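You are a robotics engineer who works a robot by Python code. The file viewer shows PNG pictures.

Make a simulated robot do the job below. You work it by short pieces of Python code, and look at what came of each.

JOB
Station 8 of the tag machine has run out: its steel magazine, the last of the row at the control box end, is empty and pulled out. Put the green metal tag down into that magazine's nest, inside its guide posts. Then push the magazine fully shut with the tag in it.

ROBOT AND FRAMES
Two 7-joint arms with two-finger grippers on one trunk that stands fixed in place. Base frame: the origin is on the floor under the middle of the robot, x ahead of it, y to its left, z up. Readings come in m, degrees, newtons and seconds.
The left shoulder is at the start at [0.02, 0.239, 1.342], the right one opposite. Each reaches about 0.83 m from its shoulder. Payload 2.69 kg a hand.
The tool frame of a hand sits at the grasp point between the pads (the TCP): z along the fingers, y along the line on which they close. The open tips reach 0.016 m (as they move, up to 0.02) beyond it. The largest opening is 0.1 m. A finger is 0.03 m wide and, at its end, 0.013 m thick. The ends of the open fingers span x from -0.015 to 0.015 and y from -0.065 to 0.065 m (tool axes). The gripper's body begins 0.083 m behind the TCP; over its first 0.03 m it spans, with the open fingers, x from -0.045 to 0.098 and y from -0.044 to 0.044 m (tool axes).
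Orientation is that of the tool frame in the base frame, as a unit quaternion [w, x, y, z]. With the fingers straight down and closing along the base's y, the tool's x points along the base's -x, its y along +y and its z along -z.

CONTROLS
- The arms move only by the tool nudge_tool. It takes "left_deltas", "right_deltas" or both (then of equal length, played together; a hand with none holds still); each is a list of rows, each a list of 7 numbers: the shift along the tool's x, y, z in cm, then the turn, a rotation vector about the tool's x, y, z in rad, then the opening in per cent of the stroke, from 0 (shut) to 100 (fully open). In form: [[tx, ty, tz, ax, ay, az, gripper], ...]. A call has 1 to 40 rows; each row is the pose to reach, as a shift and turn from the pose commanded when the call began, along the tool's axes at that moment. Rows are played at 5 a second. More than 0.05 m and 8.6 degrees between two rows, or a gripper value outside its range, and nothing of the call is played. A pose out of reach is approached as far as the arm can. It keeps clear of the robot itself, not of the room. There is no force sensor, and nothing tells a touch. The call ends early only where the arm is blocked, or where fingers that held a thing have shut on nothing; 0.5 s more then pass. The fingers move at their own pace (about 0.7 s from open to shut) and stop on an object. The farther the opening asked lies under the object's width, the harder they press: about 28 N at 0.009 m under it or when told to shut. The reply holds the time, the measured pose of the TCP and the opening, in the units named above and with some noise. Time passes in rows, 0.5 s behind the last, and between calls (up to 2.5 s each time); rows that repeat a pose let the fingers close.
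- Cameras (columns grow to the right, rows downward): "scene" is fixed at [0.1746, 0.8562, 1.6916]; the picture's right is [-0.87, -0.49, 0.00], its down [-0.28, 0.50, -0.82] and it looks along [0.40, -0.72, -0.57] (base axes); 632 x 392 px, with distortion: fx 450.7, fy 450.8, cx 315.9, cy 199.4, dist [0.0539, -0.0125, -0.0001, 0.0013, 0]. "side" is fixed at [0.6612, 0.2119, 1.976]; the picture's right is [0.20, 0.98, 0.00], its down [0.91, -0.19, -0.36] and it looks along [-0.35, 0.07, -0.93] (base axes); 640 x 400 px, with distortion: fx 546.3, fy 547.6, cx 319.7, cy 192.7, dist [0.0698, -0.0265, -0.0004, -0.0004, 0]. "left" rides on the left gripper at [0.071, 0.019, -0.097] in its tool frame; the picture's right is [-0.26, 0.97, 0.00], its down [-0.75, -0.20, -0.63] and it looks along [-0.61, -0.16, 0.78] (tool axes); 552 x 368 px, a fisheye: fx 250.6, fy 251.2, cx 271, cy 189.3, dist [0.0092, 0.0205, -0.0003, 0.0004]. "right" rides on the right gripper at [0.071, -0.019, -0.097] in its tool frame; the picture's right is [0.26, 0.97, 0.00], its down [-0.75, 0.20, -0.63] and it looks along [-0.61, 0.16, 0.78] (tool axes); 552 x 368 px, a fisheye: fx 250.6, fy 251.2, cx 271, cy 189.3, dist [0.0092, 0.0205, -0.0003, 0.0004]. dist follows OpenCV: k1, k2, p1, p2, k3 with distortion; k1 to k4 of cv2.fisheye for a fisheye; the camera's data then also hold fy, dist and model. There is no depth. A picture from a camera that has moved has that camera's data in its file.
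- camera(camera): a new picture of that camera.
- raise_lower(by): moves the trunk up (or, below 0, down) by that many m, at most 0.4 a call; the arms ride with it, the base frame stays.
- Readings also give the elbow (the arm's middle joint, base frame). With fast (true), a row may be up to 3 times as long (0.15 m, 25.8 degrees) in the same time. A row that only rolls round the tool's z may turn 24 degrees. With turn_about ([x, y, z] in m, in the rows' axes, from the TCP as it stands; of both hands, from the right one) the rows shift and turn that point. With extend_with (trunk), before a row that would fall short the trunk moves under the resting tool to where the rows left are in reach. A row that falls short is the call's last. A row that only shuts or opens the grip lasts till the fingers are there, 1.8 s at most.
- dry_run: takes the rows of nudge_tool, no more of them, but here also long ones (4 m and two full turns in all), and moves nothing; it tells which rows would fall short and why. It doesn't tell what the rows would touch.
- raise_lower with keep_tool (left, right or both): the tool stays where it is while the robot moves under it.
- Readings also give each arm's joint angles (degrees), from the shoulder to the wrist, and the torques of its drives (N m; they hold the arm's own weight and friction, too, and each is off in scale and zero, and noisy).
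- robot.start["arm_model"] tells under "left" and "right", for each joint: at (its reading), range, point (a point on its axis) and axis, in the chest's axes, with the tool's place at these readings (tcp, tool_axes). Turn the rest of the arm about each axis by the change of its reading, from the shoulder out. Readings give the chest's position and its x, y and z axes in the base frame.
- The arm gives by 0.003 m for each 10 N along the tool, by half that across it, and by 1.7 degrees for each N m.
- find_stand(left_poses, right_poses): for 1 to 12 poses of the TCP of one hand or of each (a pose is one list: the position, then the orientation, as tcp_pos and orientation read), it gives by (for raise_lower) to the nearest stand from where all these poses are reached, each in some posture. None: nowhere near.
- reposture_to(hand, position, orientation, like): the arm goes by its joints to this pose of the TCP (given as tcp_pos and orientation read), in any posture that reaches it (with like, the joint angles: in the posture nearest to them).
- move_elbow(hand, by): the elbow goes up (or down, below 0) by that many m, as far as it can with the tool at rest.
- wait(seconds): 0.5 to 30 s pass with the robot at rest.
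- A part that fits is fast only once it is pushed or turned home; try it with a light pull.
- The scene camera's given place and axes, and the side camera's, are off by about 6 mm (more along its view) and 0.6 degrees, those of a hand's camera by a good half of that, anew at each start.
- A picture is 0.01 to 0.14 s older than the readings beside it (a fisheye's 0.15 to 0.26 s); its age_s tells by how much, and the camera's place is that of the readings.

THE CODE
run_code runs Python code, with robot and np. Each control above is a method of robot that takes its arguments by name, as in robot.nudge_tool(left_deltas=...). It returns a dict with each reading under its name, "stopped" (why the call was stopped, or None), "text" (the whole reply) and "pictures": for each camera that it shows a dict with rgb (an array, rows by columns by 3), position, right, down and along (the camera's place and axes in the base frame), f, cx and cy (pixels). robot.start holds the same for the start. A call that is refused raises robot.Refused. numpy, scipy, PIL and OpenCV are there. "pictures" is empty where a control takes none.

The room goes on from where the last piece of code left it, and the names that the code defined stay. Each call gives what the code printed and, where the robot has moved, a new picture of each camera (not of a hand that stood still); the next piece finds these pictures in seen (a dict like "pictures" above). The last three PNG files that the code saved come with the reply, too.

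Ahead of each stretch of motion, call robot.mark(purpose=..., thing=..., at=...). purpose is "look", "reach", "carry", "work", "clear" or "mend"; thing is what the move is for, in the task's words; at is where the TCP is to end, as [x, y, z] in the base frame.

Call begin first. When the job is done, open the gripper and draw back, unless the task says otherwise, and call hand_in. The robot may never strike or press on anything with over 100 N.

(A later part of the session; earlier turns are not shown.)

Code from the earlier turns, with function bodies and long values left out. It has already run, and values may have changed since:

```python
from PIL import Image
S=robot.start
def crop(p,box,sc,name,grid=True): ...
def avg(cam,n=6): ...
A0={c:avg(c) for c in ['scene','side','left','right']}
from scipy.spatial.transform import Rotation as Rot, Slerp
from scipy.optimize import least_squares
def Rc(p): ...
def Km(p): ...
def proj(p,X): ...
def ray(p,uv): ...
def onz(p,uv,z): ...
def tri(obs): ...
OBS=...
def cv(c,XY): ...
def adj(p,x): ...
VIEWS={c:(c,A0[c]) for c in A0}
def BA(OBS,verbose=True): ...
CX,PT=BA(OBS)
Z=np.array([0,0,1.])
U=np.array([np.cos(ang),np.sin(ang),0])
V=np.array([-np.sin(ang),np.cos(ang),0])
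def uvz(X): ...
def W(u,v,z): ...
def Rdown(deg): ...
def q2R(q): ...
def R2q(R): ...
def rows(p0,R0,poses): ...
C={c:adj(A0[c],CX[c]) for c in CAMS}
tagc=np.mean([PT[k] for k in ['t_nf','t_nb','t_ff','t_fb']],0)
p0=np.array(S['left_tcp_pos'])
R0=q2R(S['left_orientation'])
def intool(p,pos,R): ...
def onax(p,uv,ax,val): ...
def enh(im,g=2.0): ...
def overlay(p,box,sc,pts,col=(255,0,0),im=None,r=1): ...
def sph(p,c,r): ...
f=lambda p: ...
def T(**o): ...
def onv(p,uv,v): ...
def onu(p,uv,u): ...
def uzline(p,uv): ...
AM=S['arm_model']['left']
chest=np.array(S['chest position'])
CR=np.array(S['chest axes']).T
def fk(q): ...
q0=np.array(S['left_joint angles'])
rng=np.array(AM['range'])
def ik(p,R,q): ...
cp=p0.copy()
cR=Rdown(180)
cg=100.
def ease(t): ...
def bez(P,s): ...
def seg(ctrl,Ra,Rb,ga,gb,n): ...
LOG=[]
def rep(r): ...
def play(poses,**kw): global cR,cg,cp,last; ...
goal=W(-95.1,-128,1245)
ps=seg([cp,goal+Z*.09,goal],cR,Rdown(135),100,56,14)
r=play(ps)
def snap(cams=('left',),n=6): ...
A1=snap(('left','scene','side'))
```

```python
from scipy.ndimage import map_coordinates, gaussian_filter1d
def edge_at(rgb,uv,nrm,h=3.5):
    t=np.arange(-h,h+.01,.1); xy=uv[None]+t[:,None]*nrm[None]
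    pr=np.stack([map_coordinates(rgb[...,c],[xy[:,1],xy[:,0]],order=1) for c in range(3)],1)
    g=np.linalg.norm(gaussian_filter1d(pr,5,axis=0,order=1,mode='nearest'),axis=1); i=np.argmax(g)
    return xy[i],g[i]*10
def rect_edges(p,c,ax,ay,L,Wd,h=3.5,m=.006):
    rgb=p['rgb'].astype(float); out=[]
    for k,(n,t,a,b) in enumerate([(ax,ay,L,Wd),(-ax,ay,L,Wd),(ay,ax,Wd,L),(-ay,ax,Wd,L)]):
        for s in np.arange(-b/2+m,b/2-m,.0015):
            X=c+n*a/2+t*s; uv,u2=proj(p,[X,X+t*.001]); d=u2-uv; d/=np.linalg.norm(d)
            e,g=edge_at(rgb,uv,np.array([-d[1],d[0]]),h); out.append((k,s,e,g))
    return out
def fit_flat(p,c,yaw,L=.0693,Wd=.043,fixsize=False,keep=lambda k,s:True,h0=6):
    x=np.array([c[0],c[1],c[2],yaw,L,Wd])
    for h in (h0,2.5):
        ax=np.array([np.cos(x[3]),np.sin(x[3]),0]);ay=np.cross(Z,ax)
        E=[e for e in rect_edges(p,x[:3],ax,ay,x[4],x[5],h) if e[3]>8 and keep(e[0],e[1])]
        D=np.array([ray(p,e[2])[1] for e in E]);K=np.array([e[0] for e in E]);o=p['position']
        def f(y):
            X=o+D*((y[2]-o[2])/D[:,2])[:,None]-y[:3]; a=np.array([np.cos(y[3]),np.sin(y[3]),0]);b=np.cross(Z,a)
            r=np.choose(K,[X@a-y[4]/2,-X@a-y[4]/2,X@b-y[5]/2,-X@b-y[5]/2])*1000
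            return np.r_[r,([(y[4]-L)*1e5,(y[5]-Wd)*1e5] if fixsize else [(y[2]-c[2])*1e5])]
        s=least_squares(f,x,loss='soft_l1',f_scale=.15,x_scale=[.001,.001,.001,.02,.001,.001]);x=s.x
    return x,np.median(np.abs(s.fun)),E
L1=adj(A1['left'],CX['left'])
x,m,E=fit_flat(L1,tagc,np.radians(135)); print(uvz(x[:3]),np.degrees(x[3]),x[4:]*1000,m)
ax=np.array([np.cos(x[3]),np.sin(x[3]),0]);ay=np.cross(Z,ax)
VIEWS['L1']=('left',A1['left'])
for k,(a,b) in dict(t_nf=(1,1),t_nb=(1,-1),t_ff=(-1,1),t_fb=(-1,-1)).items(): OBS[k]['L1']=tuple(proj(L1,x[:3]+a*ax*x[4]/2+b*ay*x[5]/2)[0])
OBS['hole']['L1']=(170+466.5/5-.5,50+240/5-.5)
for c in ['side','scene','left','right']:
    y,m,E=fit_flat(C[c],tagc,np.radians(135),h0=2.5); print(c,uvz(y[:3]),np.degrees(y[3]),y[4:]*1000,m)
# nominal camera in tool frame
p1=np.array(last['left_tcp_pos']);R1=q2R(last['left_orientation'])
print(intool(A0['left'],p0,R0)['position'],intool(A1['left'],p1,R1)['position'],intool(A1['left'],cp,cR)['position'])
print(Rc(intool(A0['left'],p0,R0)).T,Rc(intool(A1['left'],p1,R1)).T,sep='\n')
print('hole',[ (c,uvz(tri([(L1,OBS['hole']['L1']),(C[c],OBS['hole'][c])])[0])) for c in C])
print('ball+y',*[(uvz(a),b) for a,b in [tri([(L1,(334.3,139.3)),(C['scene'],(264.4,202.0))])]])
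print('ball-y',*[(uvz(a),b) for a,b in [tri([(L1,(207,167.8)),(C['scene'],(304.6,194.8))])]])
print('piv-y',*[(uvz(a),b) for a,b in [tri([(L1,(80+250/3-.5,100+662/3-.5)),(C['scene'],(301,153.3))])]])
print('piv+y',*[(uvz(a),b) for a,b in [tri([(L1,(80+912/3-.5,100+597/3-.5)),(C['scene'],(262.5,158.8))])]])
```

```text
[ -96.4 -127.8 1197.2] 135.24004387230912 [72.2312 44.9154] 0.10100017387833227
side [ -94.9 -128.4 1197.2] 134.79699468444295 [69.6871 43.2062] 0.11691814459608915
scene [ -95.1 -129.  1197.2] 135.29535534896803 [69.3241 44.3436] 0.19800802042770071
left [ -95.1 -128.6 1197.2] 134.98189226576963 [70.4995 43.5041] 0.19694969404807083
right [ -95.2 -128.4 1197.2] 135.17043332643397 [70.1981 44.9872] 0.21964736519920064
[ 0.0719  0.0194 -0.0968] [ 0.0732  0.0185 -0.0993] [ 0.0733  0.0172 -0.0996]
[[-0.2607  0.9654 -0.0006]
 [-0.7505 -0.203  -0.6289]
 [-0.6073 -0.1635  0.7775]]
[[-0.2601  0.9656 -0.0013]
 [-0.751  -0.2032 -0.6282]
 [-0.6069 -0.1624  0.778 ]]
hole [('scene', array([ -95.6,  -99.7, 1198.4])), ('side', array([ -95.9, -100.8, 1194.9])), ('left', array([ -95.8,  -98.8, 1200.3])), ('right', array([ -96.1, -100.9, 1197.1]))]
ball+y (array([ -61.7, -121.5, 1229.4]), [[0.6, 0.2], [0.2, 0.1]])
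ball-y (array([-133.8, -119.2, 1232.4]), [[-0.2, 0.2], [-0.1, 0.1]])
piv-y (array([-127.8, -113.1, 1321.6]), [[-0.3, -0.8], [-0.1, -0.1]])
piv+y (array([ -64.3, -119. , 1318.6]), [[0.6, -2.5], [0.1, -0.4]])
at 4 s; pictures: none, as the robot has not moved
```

```python
Rg=Rdown(135)@Rot.from_rotvec([np.radians(-.3),np.radians(.1),0]).as_matrix()
r=play(seg([cp,W(-94.0,-127,1216.5)],cR,Rg,cg,51,6))
A2=snap(('left','scene'))
L2=adj(A2['left'],CX['left'])
print(r['right_tcp_pos'],intool(A2['left'],cp,cR)['position'])
x1,m,E=fit_flat(L1,x[:3]+Z*.002,np.radians(135),.0697,.0433,True); print('L1 rel cam',(x1[:3]-L1['position'])@np.stack([U,V,Z],1)*1000,m)
g=L2['position']+(x1[:3]-L1['position'])-(cp-LOG[0][0])
x2,m,E=fit_flat(L2,g,np.radians(135),.0697,.0433,True,keep=lambda k,s:k<2 or s>.02); print('L2 rel cam',(x2[:3]-L2['position'])@np.stack([U,V,Z],1)*1000,m,uvz(x2[:3]))
crop(A2['left'],(170,70,400,250),5,'a.png')
crop(A2['scene'],(250,175,325,240),13,'b.png')
```

```text
t 5.9 stopped None cmd [ -94.  -127.  1216.5] meas [ -96.9 -129.3 1218.6] rot err deg [ 0.41 -0.14  0.03] w 0.0513
  q [134.6, -7.1, -23.0, 78.0, 24.4, -61.5, -68.9] tau [13.06, -0.1, -4.32, -5.43, 0.11, 0.06, 0.06] chest [0.0234, -0.0003, 1.3408]
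cam pos sd mm [0. 0. 0.]
[0.4577, 0.0066, 1.3564] [ 0.0714  0.018  -0.1   ]
L1 rel cam [ -17.7438  -71.5958 -143.8262] 0.09815976021783357
L2 rel cam [ -16.8807  -71.432  -119.1761] 0.07396162493623556 [ -93.6 -126.1 1199.2]
at 6 s; pictures: scene, left, side, a.png, b.png
```

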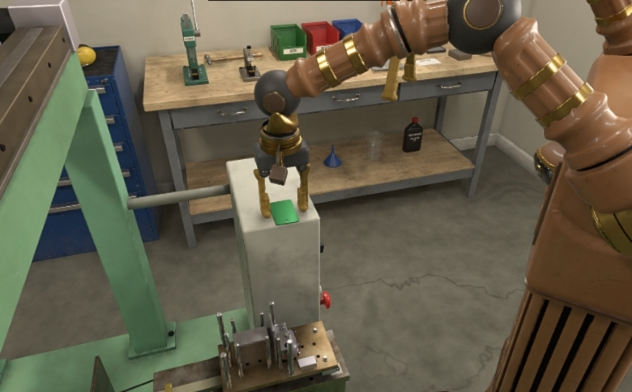

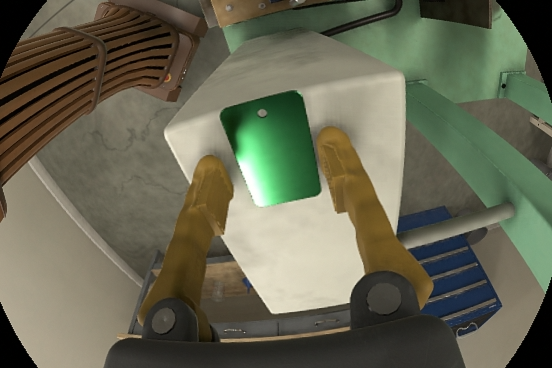

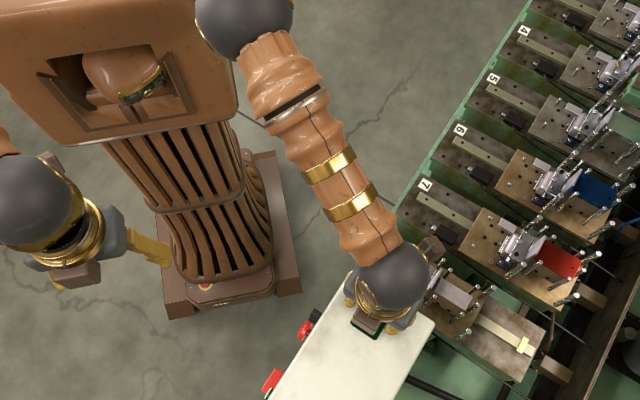

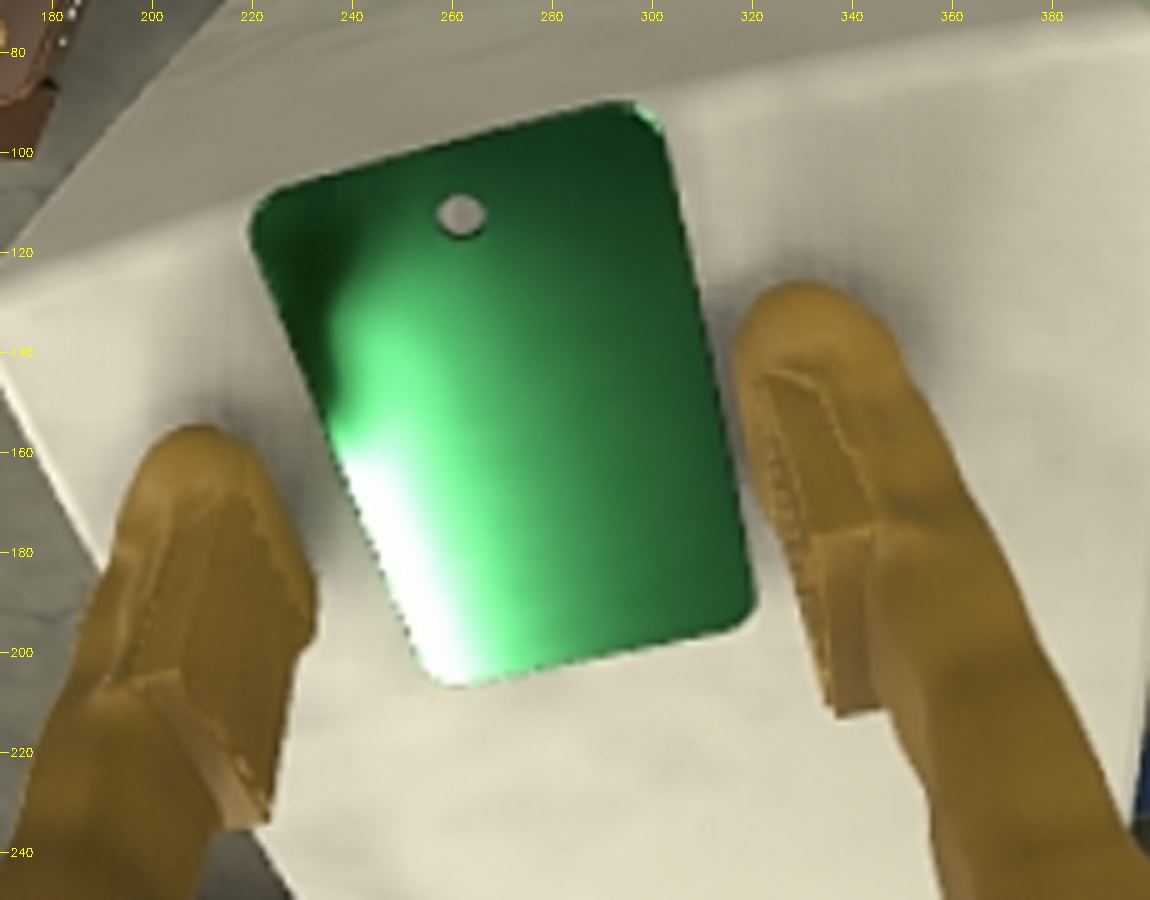

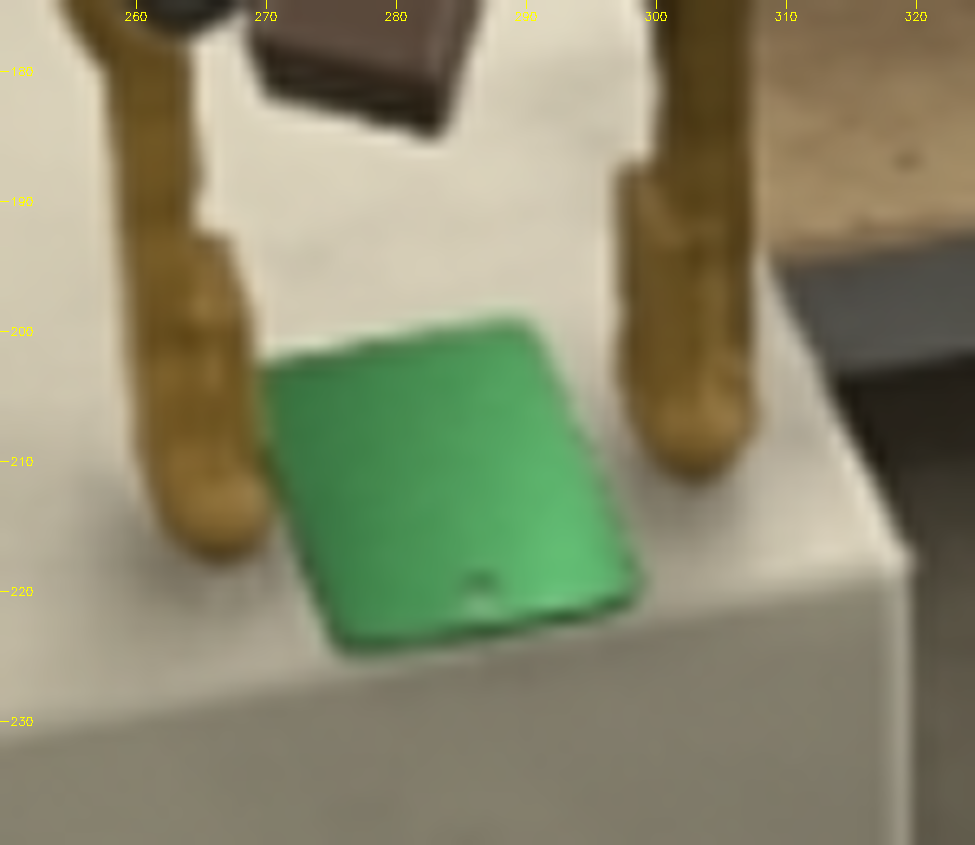

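```python
def shift(a,b,box,guess):
    x0,y0,x1,y1=box; yy,xx=np.mgrid[y0:y1,x0:x1]; A=a[y0:y1,x0:x1].astype(float); B=b.astype(float)
    f=lambda s:np.concatenate([(map_coordinates(B[...,c],[yy+s[1],xx+s[0]],order=3)-A[...,c]).ravel() for c in range(3)])
    return least_squares(f,guess,diff_step=1e-3,loss='soft_l1',f_scale=5).x
s=shift(A1['scene']['rgb'],A2['scene']['rgb'],(262,128,295,150),[1.,13]); X=LOG[0][0]+Z*.115+V*.04
print(s,proj(C['scene'],X+cp-LOG[0][0])-proj(C['scene'],X))
print('ball+y',*[(uvz(a),b) for a,b in [tri([(L2,(330.7,140.3)),(C['scene'],(266.4,213.7))])]])
print('ball-y',*[(uvz(a),b) for a,b in [tri([(L2,(209.5,166.8)),(C['scene'],(303.2,207.3))])]])
print('hole',*[(uvz(a),b) for a,b in [tri([(L2,(261.8,112.8)),(C['scene'],OBS['hole']['scene'])])]])
# tag in tool frame, with the nominal camera mount
Rn=Rc(intool(A0['left'],p0,R0)); 
Rn=np.array([[-0.2588,0.9659,0],[-0.7507,-0.2011,-0.6293],[-0.6079,-0.1629,0.7771]]).T
def toolcam(p,x=np.zeros(6)):
    q=dict(p);q['position']=np.array([.071,.019,-.097]);q['right'],q['down'],q['along']=Rn.T; return adj(q,x)
for A in (A0,A1,A2):
    Rt=Rc(A['left'])@Rn.T; print('tool z',Rt[:,2]@np.stack([U,V,Z],1),'tcp from cam',uvz(A['left']['position']-Rt@np.array([.071,.019,-.097])))
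a=crop(A2['left'],(250,100,274,124),24,None);b=crop(A0['right'],(436,188,460,212),24,None)
Image.fromarray(np.hstack([a,b])).save('a.png')
# jacobian-based force guess
def jac(q):
    P=fk(q)[0]; return np.array([(fk(q+np.eye(7)[i]*.01)[0]-P)/np.radians(.01) for i in range(7)])
J=jac(np.array(last['left_joint angles'])); print(J[:,2]); 
print(np.array(LOG[1][3]['left_joint torques'])-np.array(LOG[0][3]['left_joint torques']))
```

```text
[ 0.8732 15.1618] [[ 0.2824 16.4385]]
ball+y (array([ -62.7, -120.6, 1204.3]), [[-0.6, -0.2], [-0.2, -0.1]])
ball-y (array([-130.5, -120. , 1204.5]), [[-0.8, 0.6], [-0.2, 0.2]])
hole (array([ -94.3,  -99.6, 1198.4]), [[-1.1, 0.2], [-0.3, 0.1]])
tool z [-0.0012 -0.0035 -0.9999] tcp from cam [-118.5  145.2 1467.7]
tool z [-0.0057 -0.0021 -0.9999] tcp from cam [ -97.6 -125.9 1247.9]
tool z [-0.0011 -0.0013 -1.    ] tcp from cam [ -95.7 -126.9 1219.8]
[ 0.5098 -0.0496 -0.1128 -0.2583  0.0017  0.0033 -0.    ]
[-2.27  0.77  0.65  0.83  0.    0.03  0.02]
at 6 s; pictures: a.png
```

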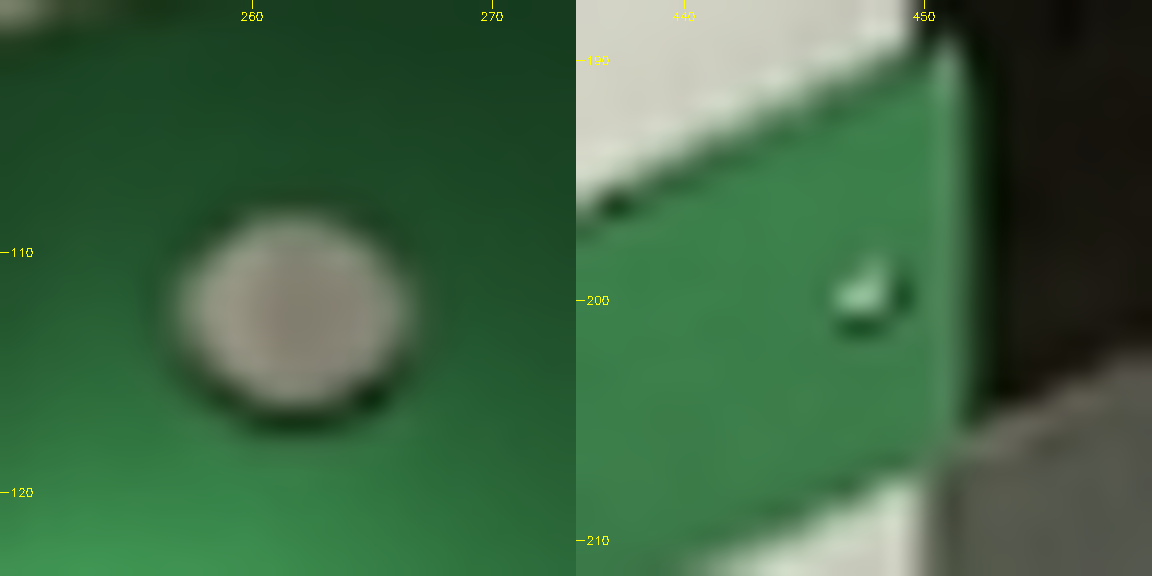

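```python
r=play([(cp,cR,g) for g in (45,40,35,35)])
A3=snap(('left','scene'))
def tagfit(A,guess,L=.0697,Wd=.0433,keep=lambda k,s:k<2 or s>.02,h0=5):
    # tag pose in the hand's frame (x = tool x, y = -tool y, z = -tool z), taken as level in that frame
    q=toolcam(A['left'],CX['left']); F=np.diag([1,-1,-1.])
    q=intool(q,np.zeros(3),F)
    x,m,E=fit_flat(q,np.array(guess[:3]),guess[3],L,Wd,True,keep,h0); print('tag in hand',x[:3]*1000,np.degrees(x[3]),'res',m); return x,E
t2,E=tagfit(A2,[0,-.002,-.021,0]); t3,E=tagfit(A3,t2)
crop(A3['left'],(170,70,400,250),5,'a.png')
crop(A3['scene'],(250,175,325,240),13,'b.png')
```

```text
t 7.3 stopped None cmd [ -94.  -127.  1216.5] meas [ -96.7 -128.7 1220.8] rot err deg [ 0.19 -0.06  0.18] w 0.0347
  q [134.7, -7.3, -23.1, 78.0, 24.3, -61.6, -68.7] tau [12.0, -0.53, -4.02, -3.92, 0.09, -0.07, 0.04] chest [0.0234, -0.0002, 1.3408]
cam pos sd mm [0. 0. 0.]
tag in hand [  0.7985  -2.1181 -20.6515] 0.1476012929146751 res 0.07840716319165025
tag in hand [  0.8301  -0.0822 -20.457 ] 0.25564724571778297 res 0.10761472747621362
at 7 s; pictures: scene, left, side, a.png, b.png
```

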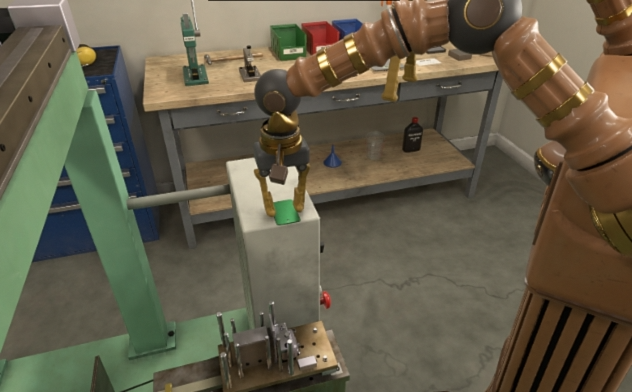

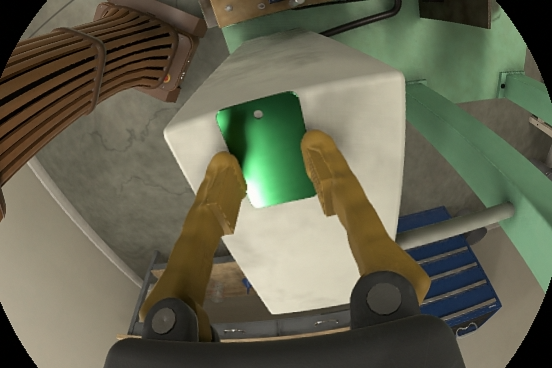

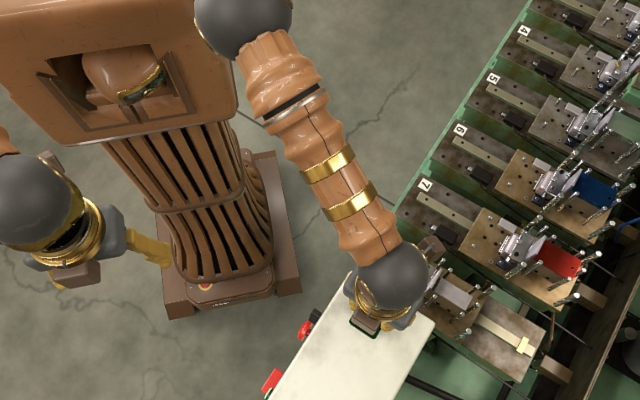

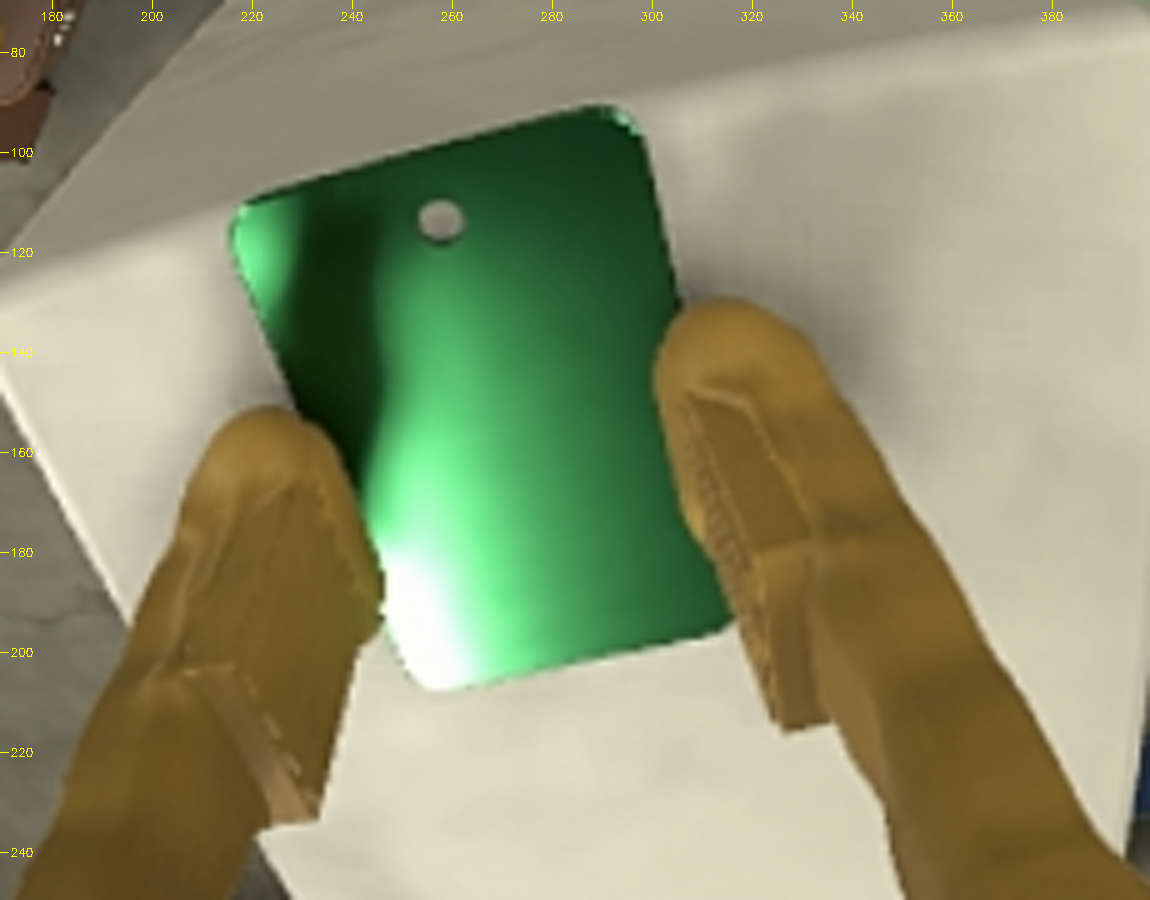

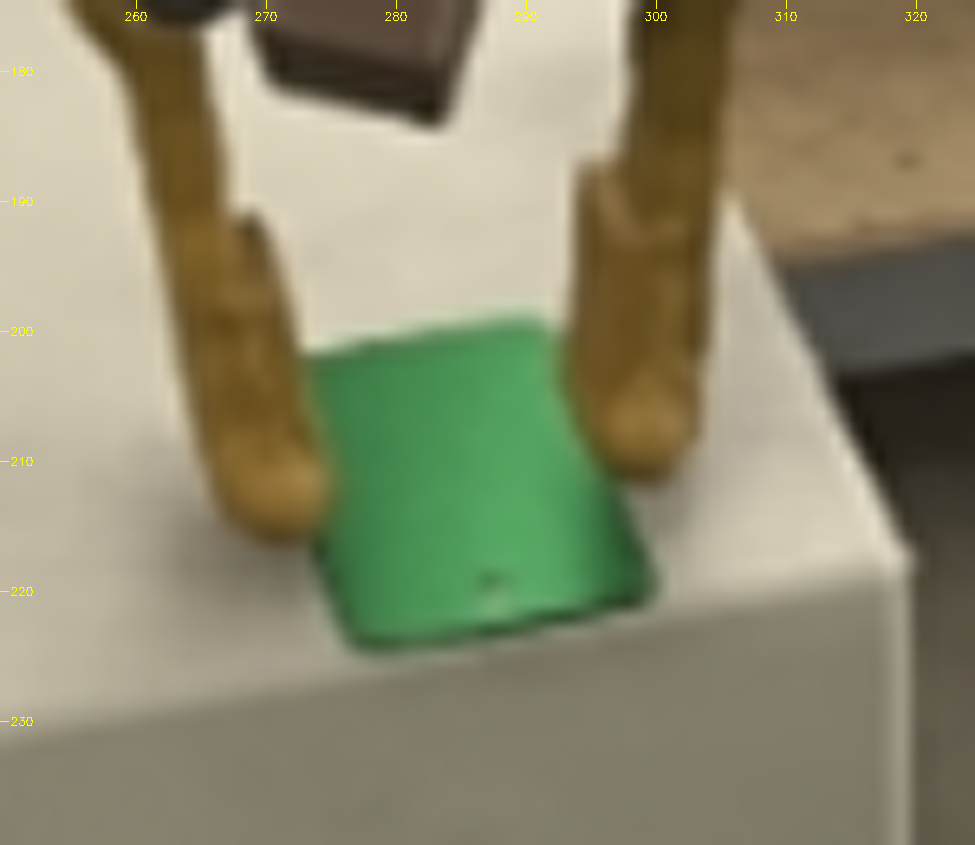

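```python
print('hand shift in scene',shift(A2['scene']['rgb'],A3['scene']['rgb'],(263,143,296,165),[.1,-.5]))
print('box corner shift in hand cam',shift(A2['left']['rgb'],A3['left']['rgb'],(385,62,415,90),[.1,.1]),shift(A2['left']['rgb'],A3['left']['rgb'],(158,118,185,145),[.1,.1]),shift(A2['left']['rgb'],A3['left']['rgb'],(262,298,290,320),[.1,.1]))
F=np.diag([1,-1,-1.])
def hc(A): return intool(toolcam(A['left'],CX['left']),np.zeros(3),F)
def blob(rgb,uv,r=7,ch=0):
    x,y=int(round(uv[0])),int(round(uv[1])); a=rgb[y-r:y+r+1,x-r:x+r+1,ch].astype(float); w=np.clip((a-np.median(a[[0,-1]]))/(a[r,r]-np.median(a[[0,-1]])),0,1); w=np.clip((w-.25)/.5,0,1)
    yy,xx=np.mgrid[y-r:y+r+1,x-r:x+r+1]; return np.array([(w*xx).sum(),(w*yy).sum()])/w.sum()
for A,t,h in ((A2,t2,(261.8,112.5)),(A3,t3,(257.8,113.5))):
    t,E=tagfit(A,t,h0=2.5); q=hc(A); ax=np.array([np.cos(t[3]),np.sin(t[3]),0]);ay=np.cross(Z,ax)
    for k in range(4):
        print(k,np.round([((onz(q,e[2],t[2])-t[:3])@(ax if k<2 else ay))*1000 for e in E if e[0]==k],1))
    H=onz(q,blob(A['left']['rgb'],h),t[2])-t[:3]; print('hole',H@ax*1000,H@ay*1000)
Image.fromarray(np.hstack([crop(A['left'],(205,80,335,215),5,None) for A in (A2,A3)])).save('a.png')
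Image.fromarray(np.hstack([crop(A['scene'],(262,192,308,230),14,None) for A in (A2,A3)])).save('b.png')
A3.update(snap(('right',)))
Image.fromarray(np.hstack([crop(A['right'],(400,175,470,240),9,None) for A in (A0,A3)])).save('c.png')
```

```text
hand shift in scene [ 0.0745 -0.6459]
box corner shift in hand cam [-0.1363  0.1476] [-0.3374  0.4214] [-0.1573  0.4371]
tag in hand [  0.7906  -2.1138 -20.6784] 0.1329924115631919 res 0.0820404209232739
0 [34.8 34.8 35.  34.9 34.8 34.9 34.8 34.9 34.9 34.7 34.7 34.9 34.8 34.8 35.  34.8 34.8 34.8 34.8 34.8 34.9]
1 [-34.8 -34.8 -34.9 -34.6 -34.9 -34.7 -34.5 -34.8 -34.7 -34.9 -35.1 -34.8 -35.  -34.9 -34.8 -35.  -34.8 -35.3 -35.3 -34.6 -34.4]
2 [21.8 21.5 21.7 21.8 21.9 21.8]
3 [-21.7 -21.6 -21.9 -21.7 -21.8 -21.6]
hole 26.934891783910512 -0.0631447158508849
tag in hand [  0.8402  -0.0774 -20.44  ] 0.2171809864074266 res 0.10399408134406998
0 [34.8 34.9 35.  34.9 34.8 34.8 34.7 34.6 34.9 34.8 34.7 35.  34.9 34.8 34.8 34.7 34.7 35.  34.9 34.9 35. ]
1 [-35.  -34.7 -34.4 -34.9 -34.5 -34.8 -34.8 -34.6 -34.9 -34.9 -34.8 -34.9 -34.7 -35.  -34.8 -35.2 -35.1 -35.  -35.7 -34.8 -34.7]
2 [22.  22.1 22.2 22.1 21.5 21.4]
3 [-21.6 -21.7 -21.6 -21.8 -21.7 -21.8]
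hole 26.972737375325472 -0.11055800729842258
at 7 s; pictures: a.png, b.png, c.png
```

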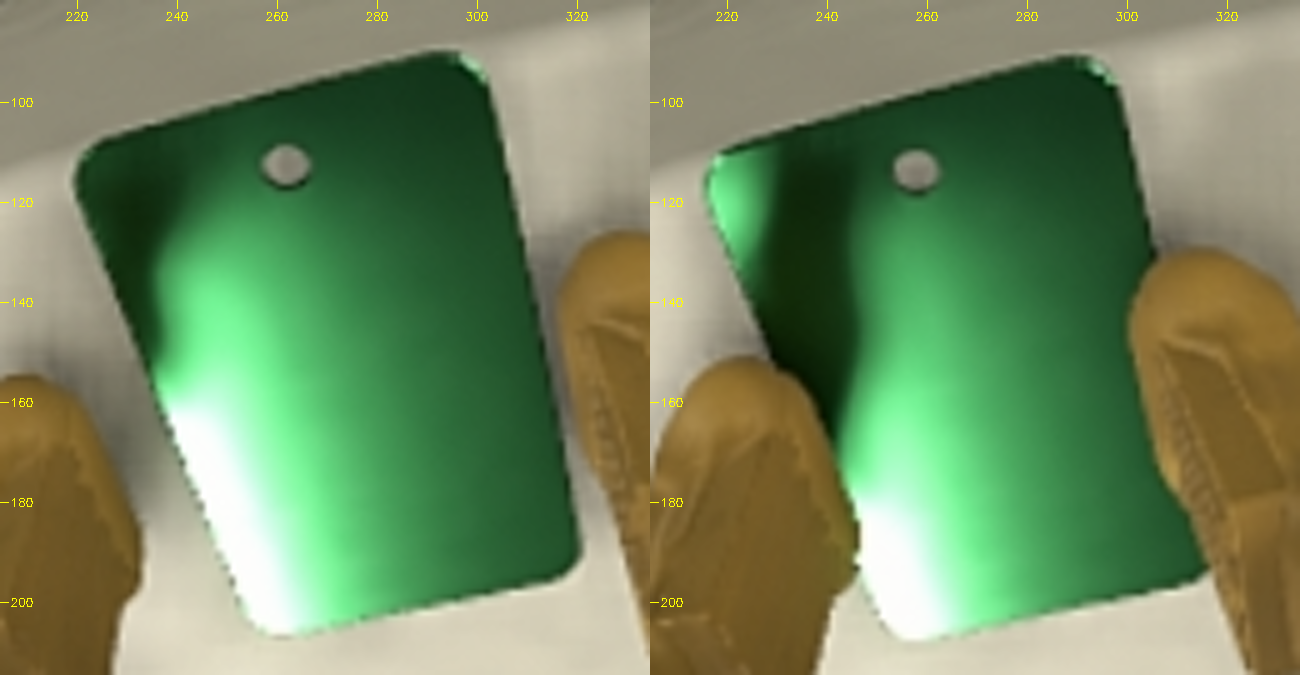

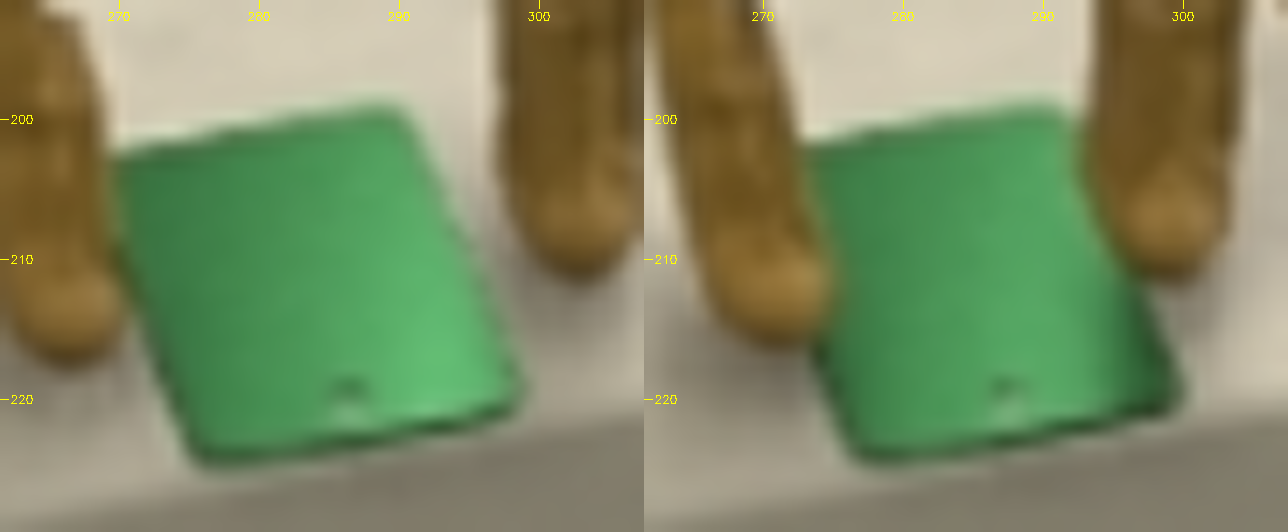

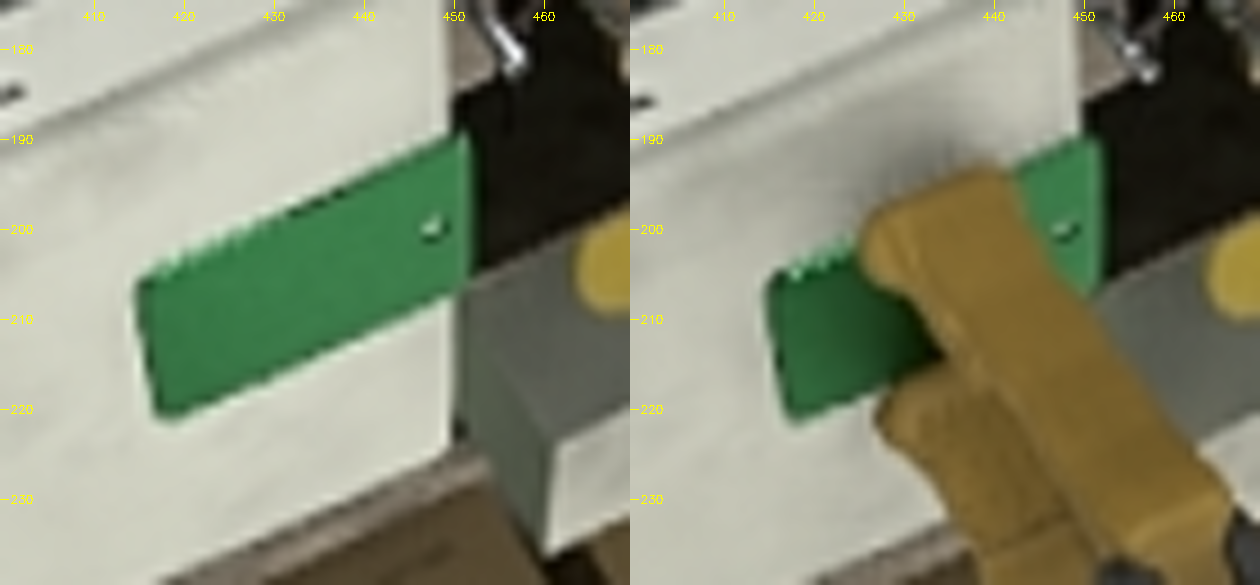

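```python
Rcor=Rg@Rdown(135).T
def RD(a): return Rcor@Rdown(a)
# box corner in the hand frame: silhouette of the rear side and crease of the near side
q=hc(A3); zb=-.0227
for uv in [(404.3,90),(405,120),(403.5,160),(401,200)]:
    e,g=edge_at(A3['left']['rgb'].astype(float),np.array(uv),np.array([1.,0])); print('rear',onz(q,e,zb-.001)*1000)
for uv in [(320,85),(350,77.5),(380,72.5),(190,120),(205,115)]:
    e,g=edge_at(A3['left']['rgb'].astype(float),np.array(uv,float),np.array([0,1.]),5); print('near',onz(q,e,zb-.001)*1000)
ps=seg([cp,W(-33,-109.5,1216.5)],cR,RD(90),cg,cg,13)
print(robot.dry_run(left_deltas=rows(cp,cR,ps))['text'])
robot.mark(purpose='work',thing='green metal tag: slide it to the corner of the control box to grip it',at=list(W(-25,-102,1216.5)))
r=play(ps)
A4=snap(('left','scene','side'))
t4,E=tagfit(A4,t3)
crop(A4['left'],(150,50,400,250),4,'a.png')
crop(A4['scene'],(215,185,290,250),13,'b.png')
```

```text
rear [ 23.3835 -79.7457 -23.7   ]
rear [  5.2418 -79.7762 -23.7   ]
rear [-22.6383 -79.7736 -23.7   ]
rear [-57.3841 -79.8191 -23.7   ]
near [ 34.7527 -33.9272 -23.7   ]
near [ 34.7093 -49.5274 -23.7   ]
near [ 34.6336 -65.8276 -23.7   ]
near [ 34.1155  36.558  -23.7   ]
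near [ 34.6092  27.2536 -23.7   ]
every row is in reach
t 10.2 stopped None cmd [ -33.  -109.5 1216.5] meas [ -37.8 -110.8 1221.2] rot err deg [ 0.14 -0.12 -0.24] w 0.0343
  q [129.5, 4.8, -17.5, 63.4, 11.5, -66.2, -109.1] tau [12.16, -0.49, -3.74, -5.0, -0.45, 0.28, -0.06] chest [0.023, -0.0005, 1.3423]
cam pos sd mm [0. 0. 0.]
tag in hand [  1.0072   1.3992 -20.3836] 3.571925160236494 res 0.11233986088878684
at 10 s; pictures: scene, left, side, a.png, b.png
```

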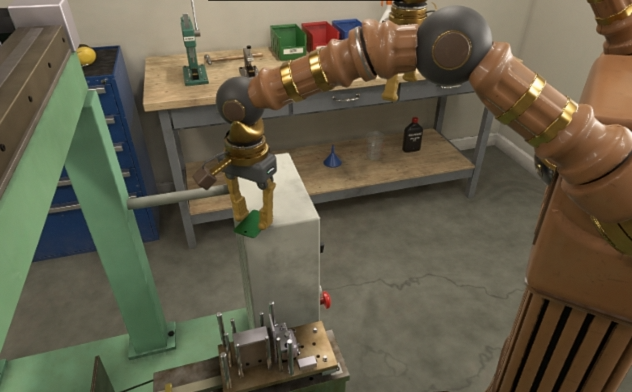

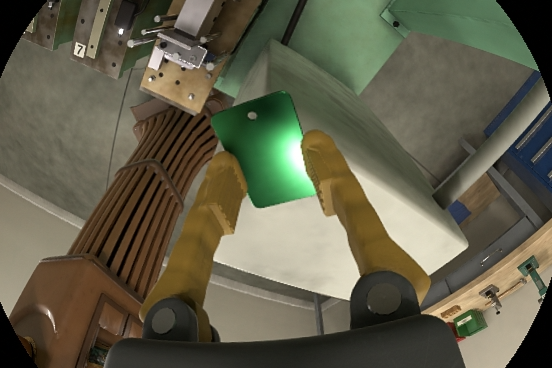

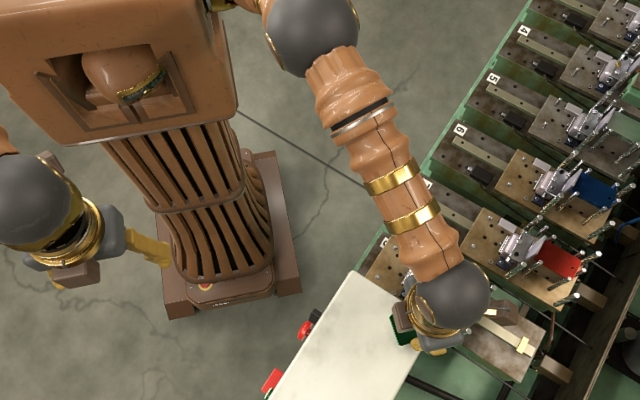

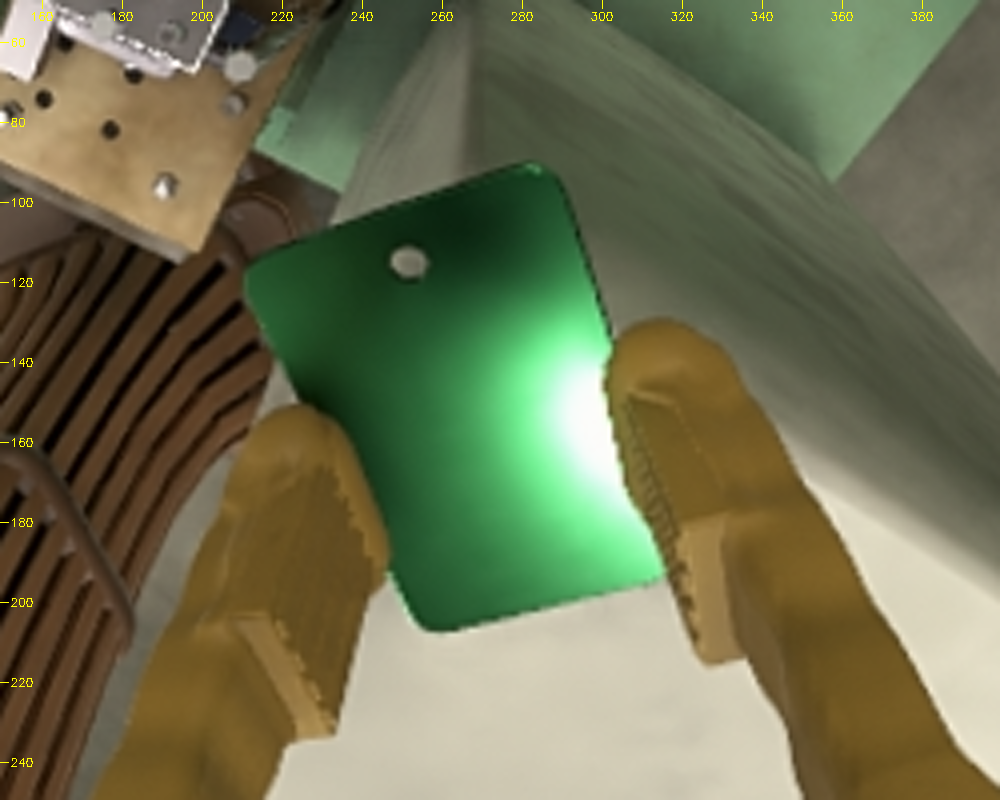

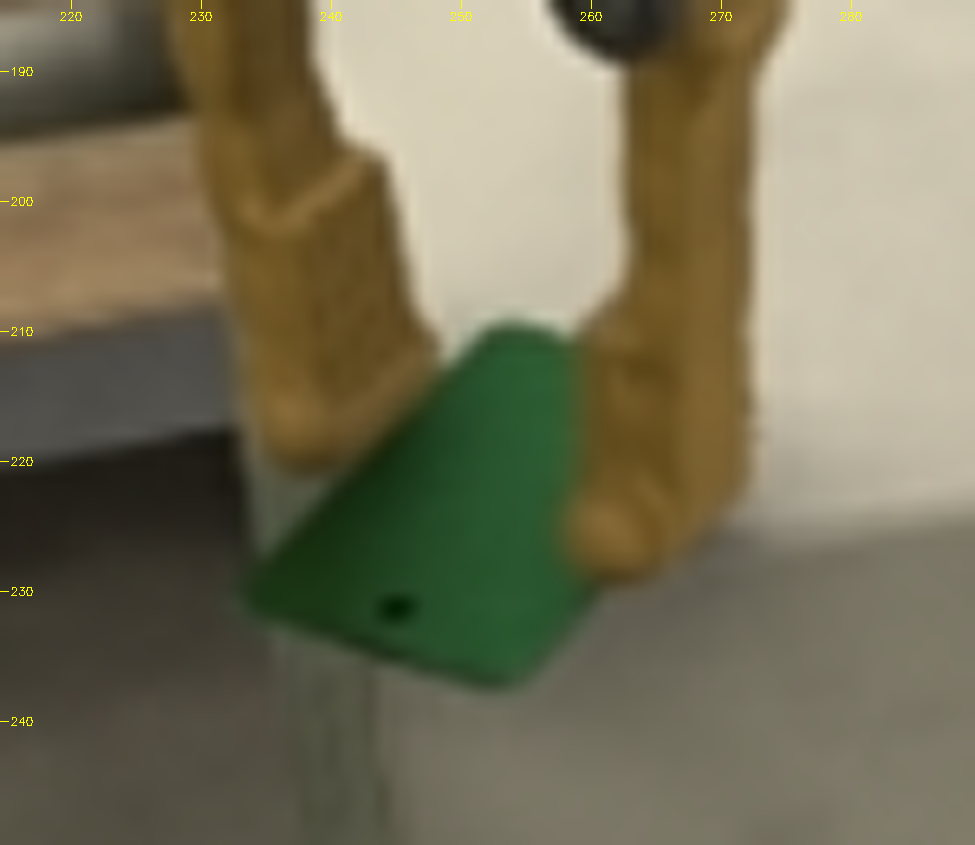

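```python
def fit_green(p,c,yaw,L=.0697,Wd=.0433,zt=1.1972):
    # outline fit on a known plane, using only edge points that have green inside and no finger outside
    x=np.array([c[0],c[1],yaw]); rgb=p['rgb'].astype(float)
    for h in (4,2,1.5):
        ax=np.array([np.cos(x[2]),np.sin(x[2]),0]);ay=np.cross(Z,ax);cc=np.array([x[0],x[1],zt]);uc=proj(p,cc)[0]
        E=[]
        for e in rect_edges(p,cc,ax,ay,L,Wd,h,m=.005):
            d=e[2]-uc;d/=np.linalg.norm(d); i=(e[2]-2*d).round().astype(int);o=(e[2]+2.5*d).round().astype(int)
            ci=rgb[i[1],i[0]];co=rgb[o[1],o[0]]
            if ci[1]>1.35*ci[0] and co[1]<1.2*co[0] and co[2]>.62*co[0]: E.append(e)
        X=np.array([onz(p,e[2],zt) for e in E]);K=np.array([e[0] for e in E])
        def f(y):
            Y=X-np.array([y[0],y[1],zt]);a=np.array([np.cos(y[2]),np.sin(y[2]),0]);b=np.cross(Z,a)
            return np.choose(K,[Y@a-L/2,-Y@a-L/2,Y@b-Wd/2,-Y@b-Wd/2])*1000
        s=least_squares(f,x,loss='cauchy',f_scale=.4,x_scale=[.001,.001,.02]);x=s.x
    print(uvz(np.array([x[0],x[1],zt])),np.degrees(x[2]).round(1),np.bincount(K),np.median(abs(s.fun)).round(2)); return x
def outline(c,yaw,L=.0697,Wd=.0433):
    a=np.array([np.cos(yaw),np.sin(yaw),0]);b=np.cross(Z,a);t=np.linspace(-.5,.5,15)
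    return np.array([c+a*L*s+b*Wd*k for s in t for k in(.5,-.5)]+[c+a*L*k+b*Wd*s for s in t for k in(.5,-.5)])
def wc(A,c): return adj(A[c],CX[c])
fit_green(wc(A0,'scene'),tagc,np.radians(135)); xs=fit_green(wc(A4,'scene'),W(-37,-109,0),np.radians(94))
print('hole scene',uvz(onz(C['scene'],(244.9,231.3),1.1969)),uvz(onz(C['scene'],OBS['hole']['scene'],1.1969)))
def box_in_hand(A,rear,vert):
    q=hc(A); rgb=A['left']['rgb'].astype(float); Pr=[]
    for uv in rear:
        e,g=edge_at(rgb,np.array(uv,float),np.array([.55,-.83]),6); Pr.append(onz(q,e,-.0237)*1000)
    Pr=np.array(Pr); print('rear crease',Pr[:,:2].round(1).tolist())
    Pv=[onz(q,edge_at(rgb,np.array(uv,float),np.array([1.,0]),6)[0],-.0237)*1000 for uv in vert]; print('vertical edge on plane',np.array(Pv)[:,:2].round(1).tolist(),q['position'])
    return Pr,np.array(Pv)
Pr,Pv=box_in_hand(A4,[(355,168),(370,177),(390,191),(410,204),(430,219),(450,234)],[(268,60),(267.5,70),(267,80),(266.5,90)])
box=np.array([W(-16.7,v,1195) for v in np.arange(-94,-180,-3)]+[W(u,-93.6,1195) for u in np.arange(-17,-100,-3)])
c4=np.array([xs[0],xs[1],1.1972])
im=overlay(wc(A4,'side'),(375,290,460,360),12,outline(c4,xs[2])); overlay(wc(A4,'side'),(375,290,460,360),12,box,(0,0,255),im); Image.fromarray(im).save('a.png')
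im=overlay(wc(A4,'scene'),(220,195,290,250),12,outline(c4,xs[2])); overlay(wc(A4,'scene'),(220,195,290,250),12,box,(0,0,255),im); Image.fromarray(im).save('b.png')
im=overlay(wc(A0,'side'),(375,290,460,360),12,outline(c4,xs[2])); overlay(wc(A0,'side'),(375,290,460,360),12,box,(0,0,255),im); Image.fromarray(im).save('c.png')
```

```text
[ -95.2 -129.  1197.2] 135.9 [23 23 40 40] 0.55
[ -36.  -109.5 1197.2] 94.8 [23  7 11 22] 0.5
hole scene [ -19.4  -90.8 1196.9] [ -95.3 -101.5 1196.9]
rear crease [[-23.9, -45.0], [-28.8, -57.7], [-44.3, -72.4], [-62.2, -89.5], [-85.0, -111.7], [-114.7, -140.1]]
vertical edge on plane [[52.4, -11.6], [47.6, -10.1], [42.9, -8.1], [37.9, -6.7]] [ 0.0721 -0.0189  0.0987]
at 10 s; pictures: a.png, b.png, c.png
```

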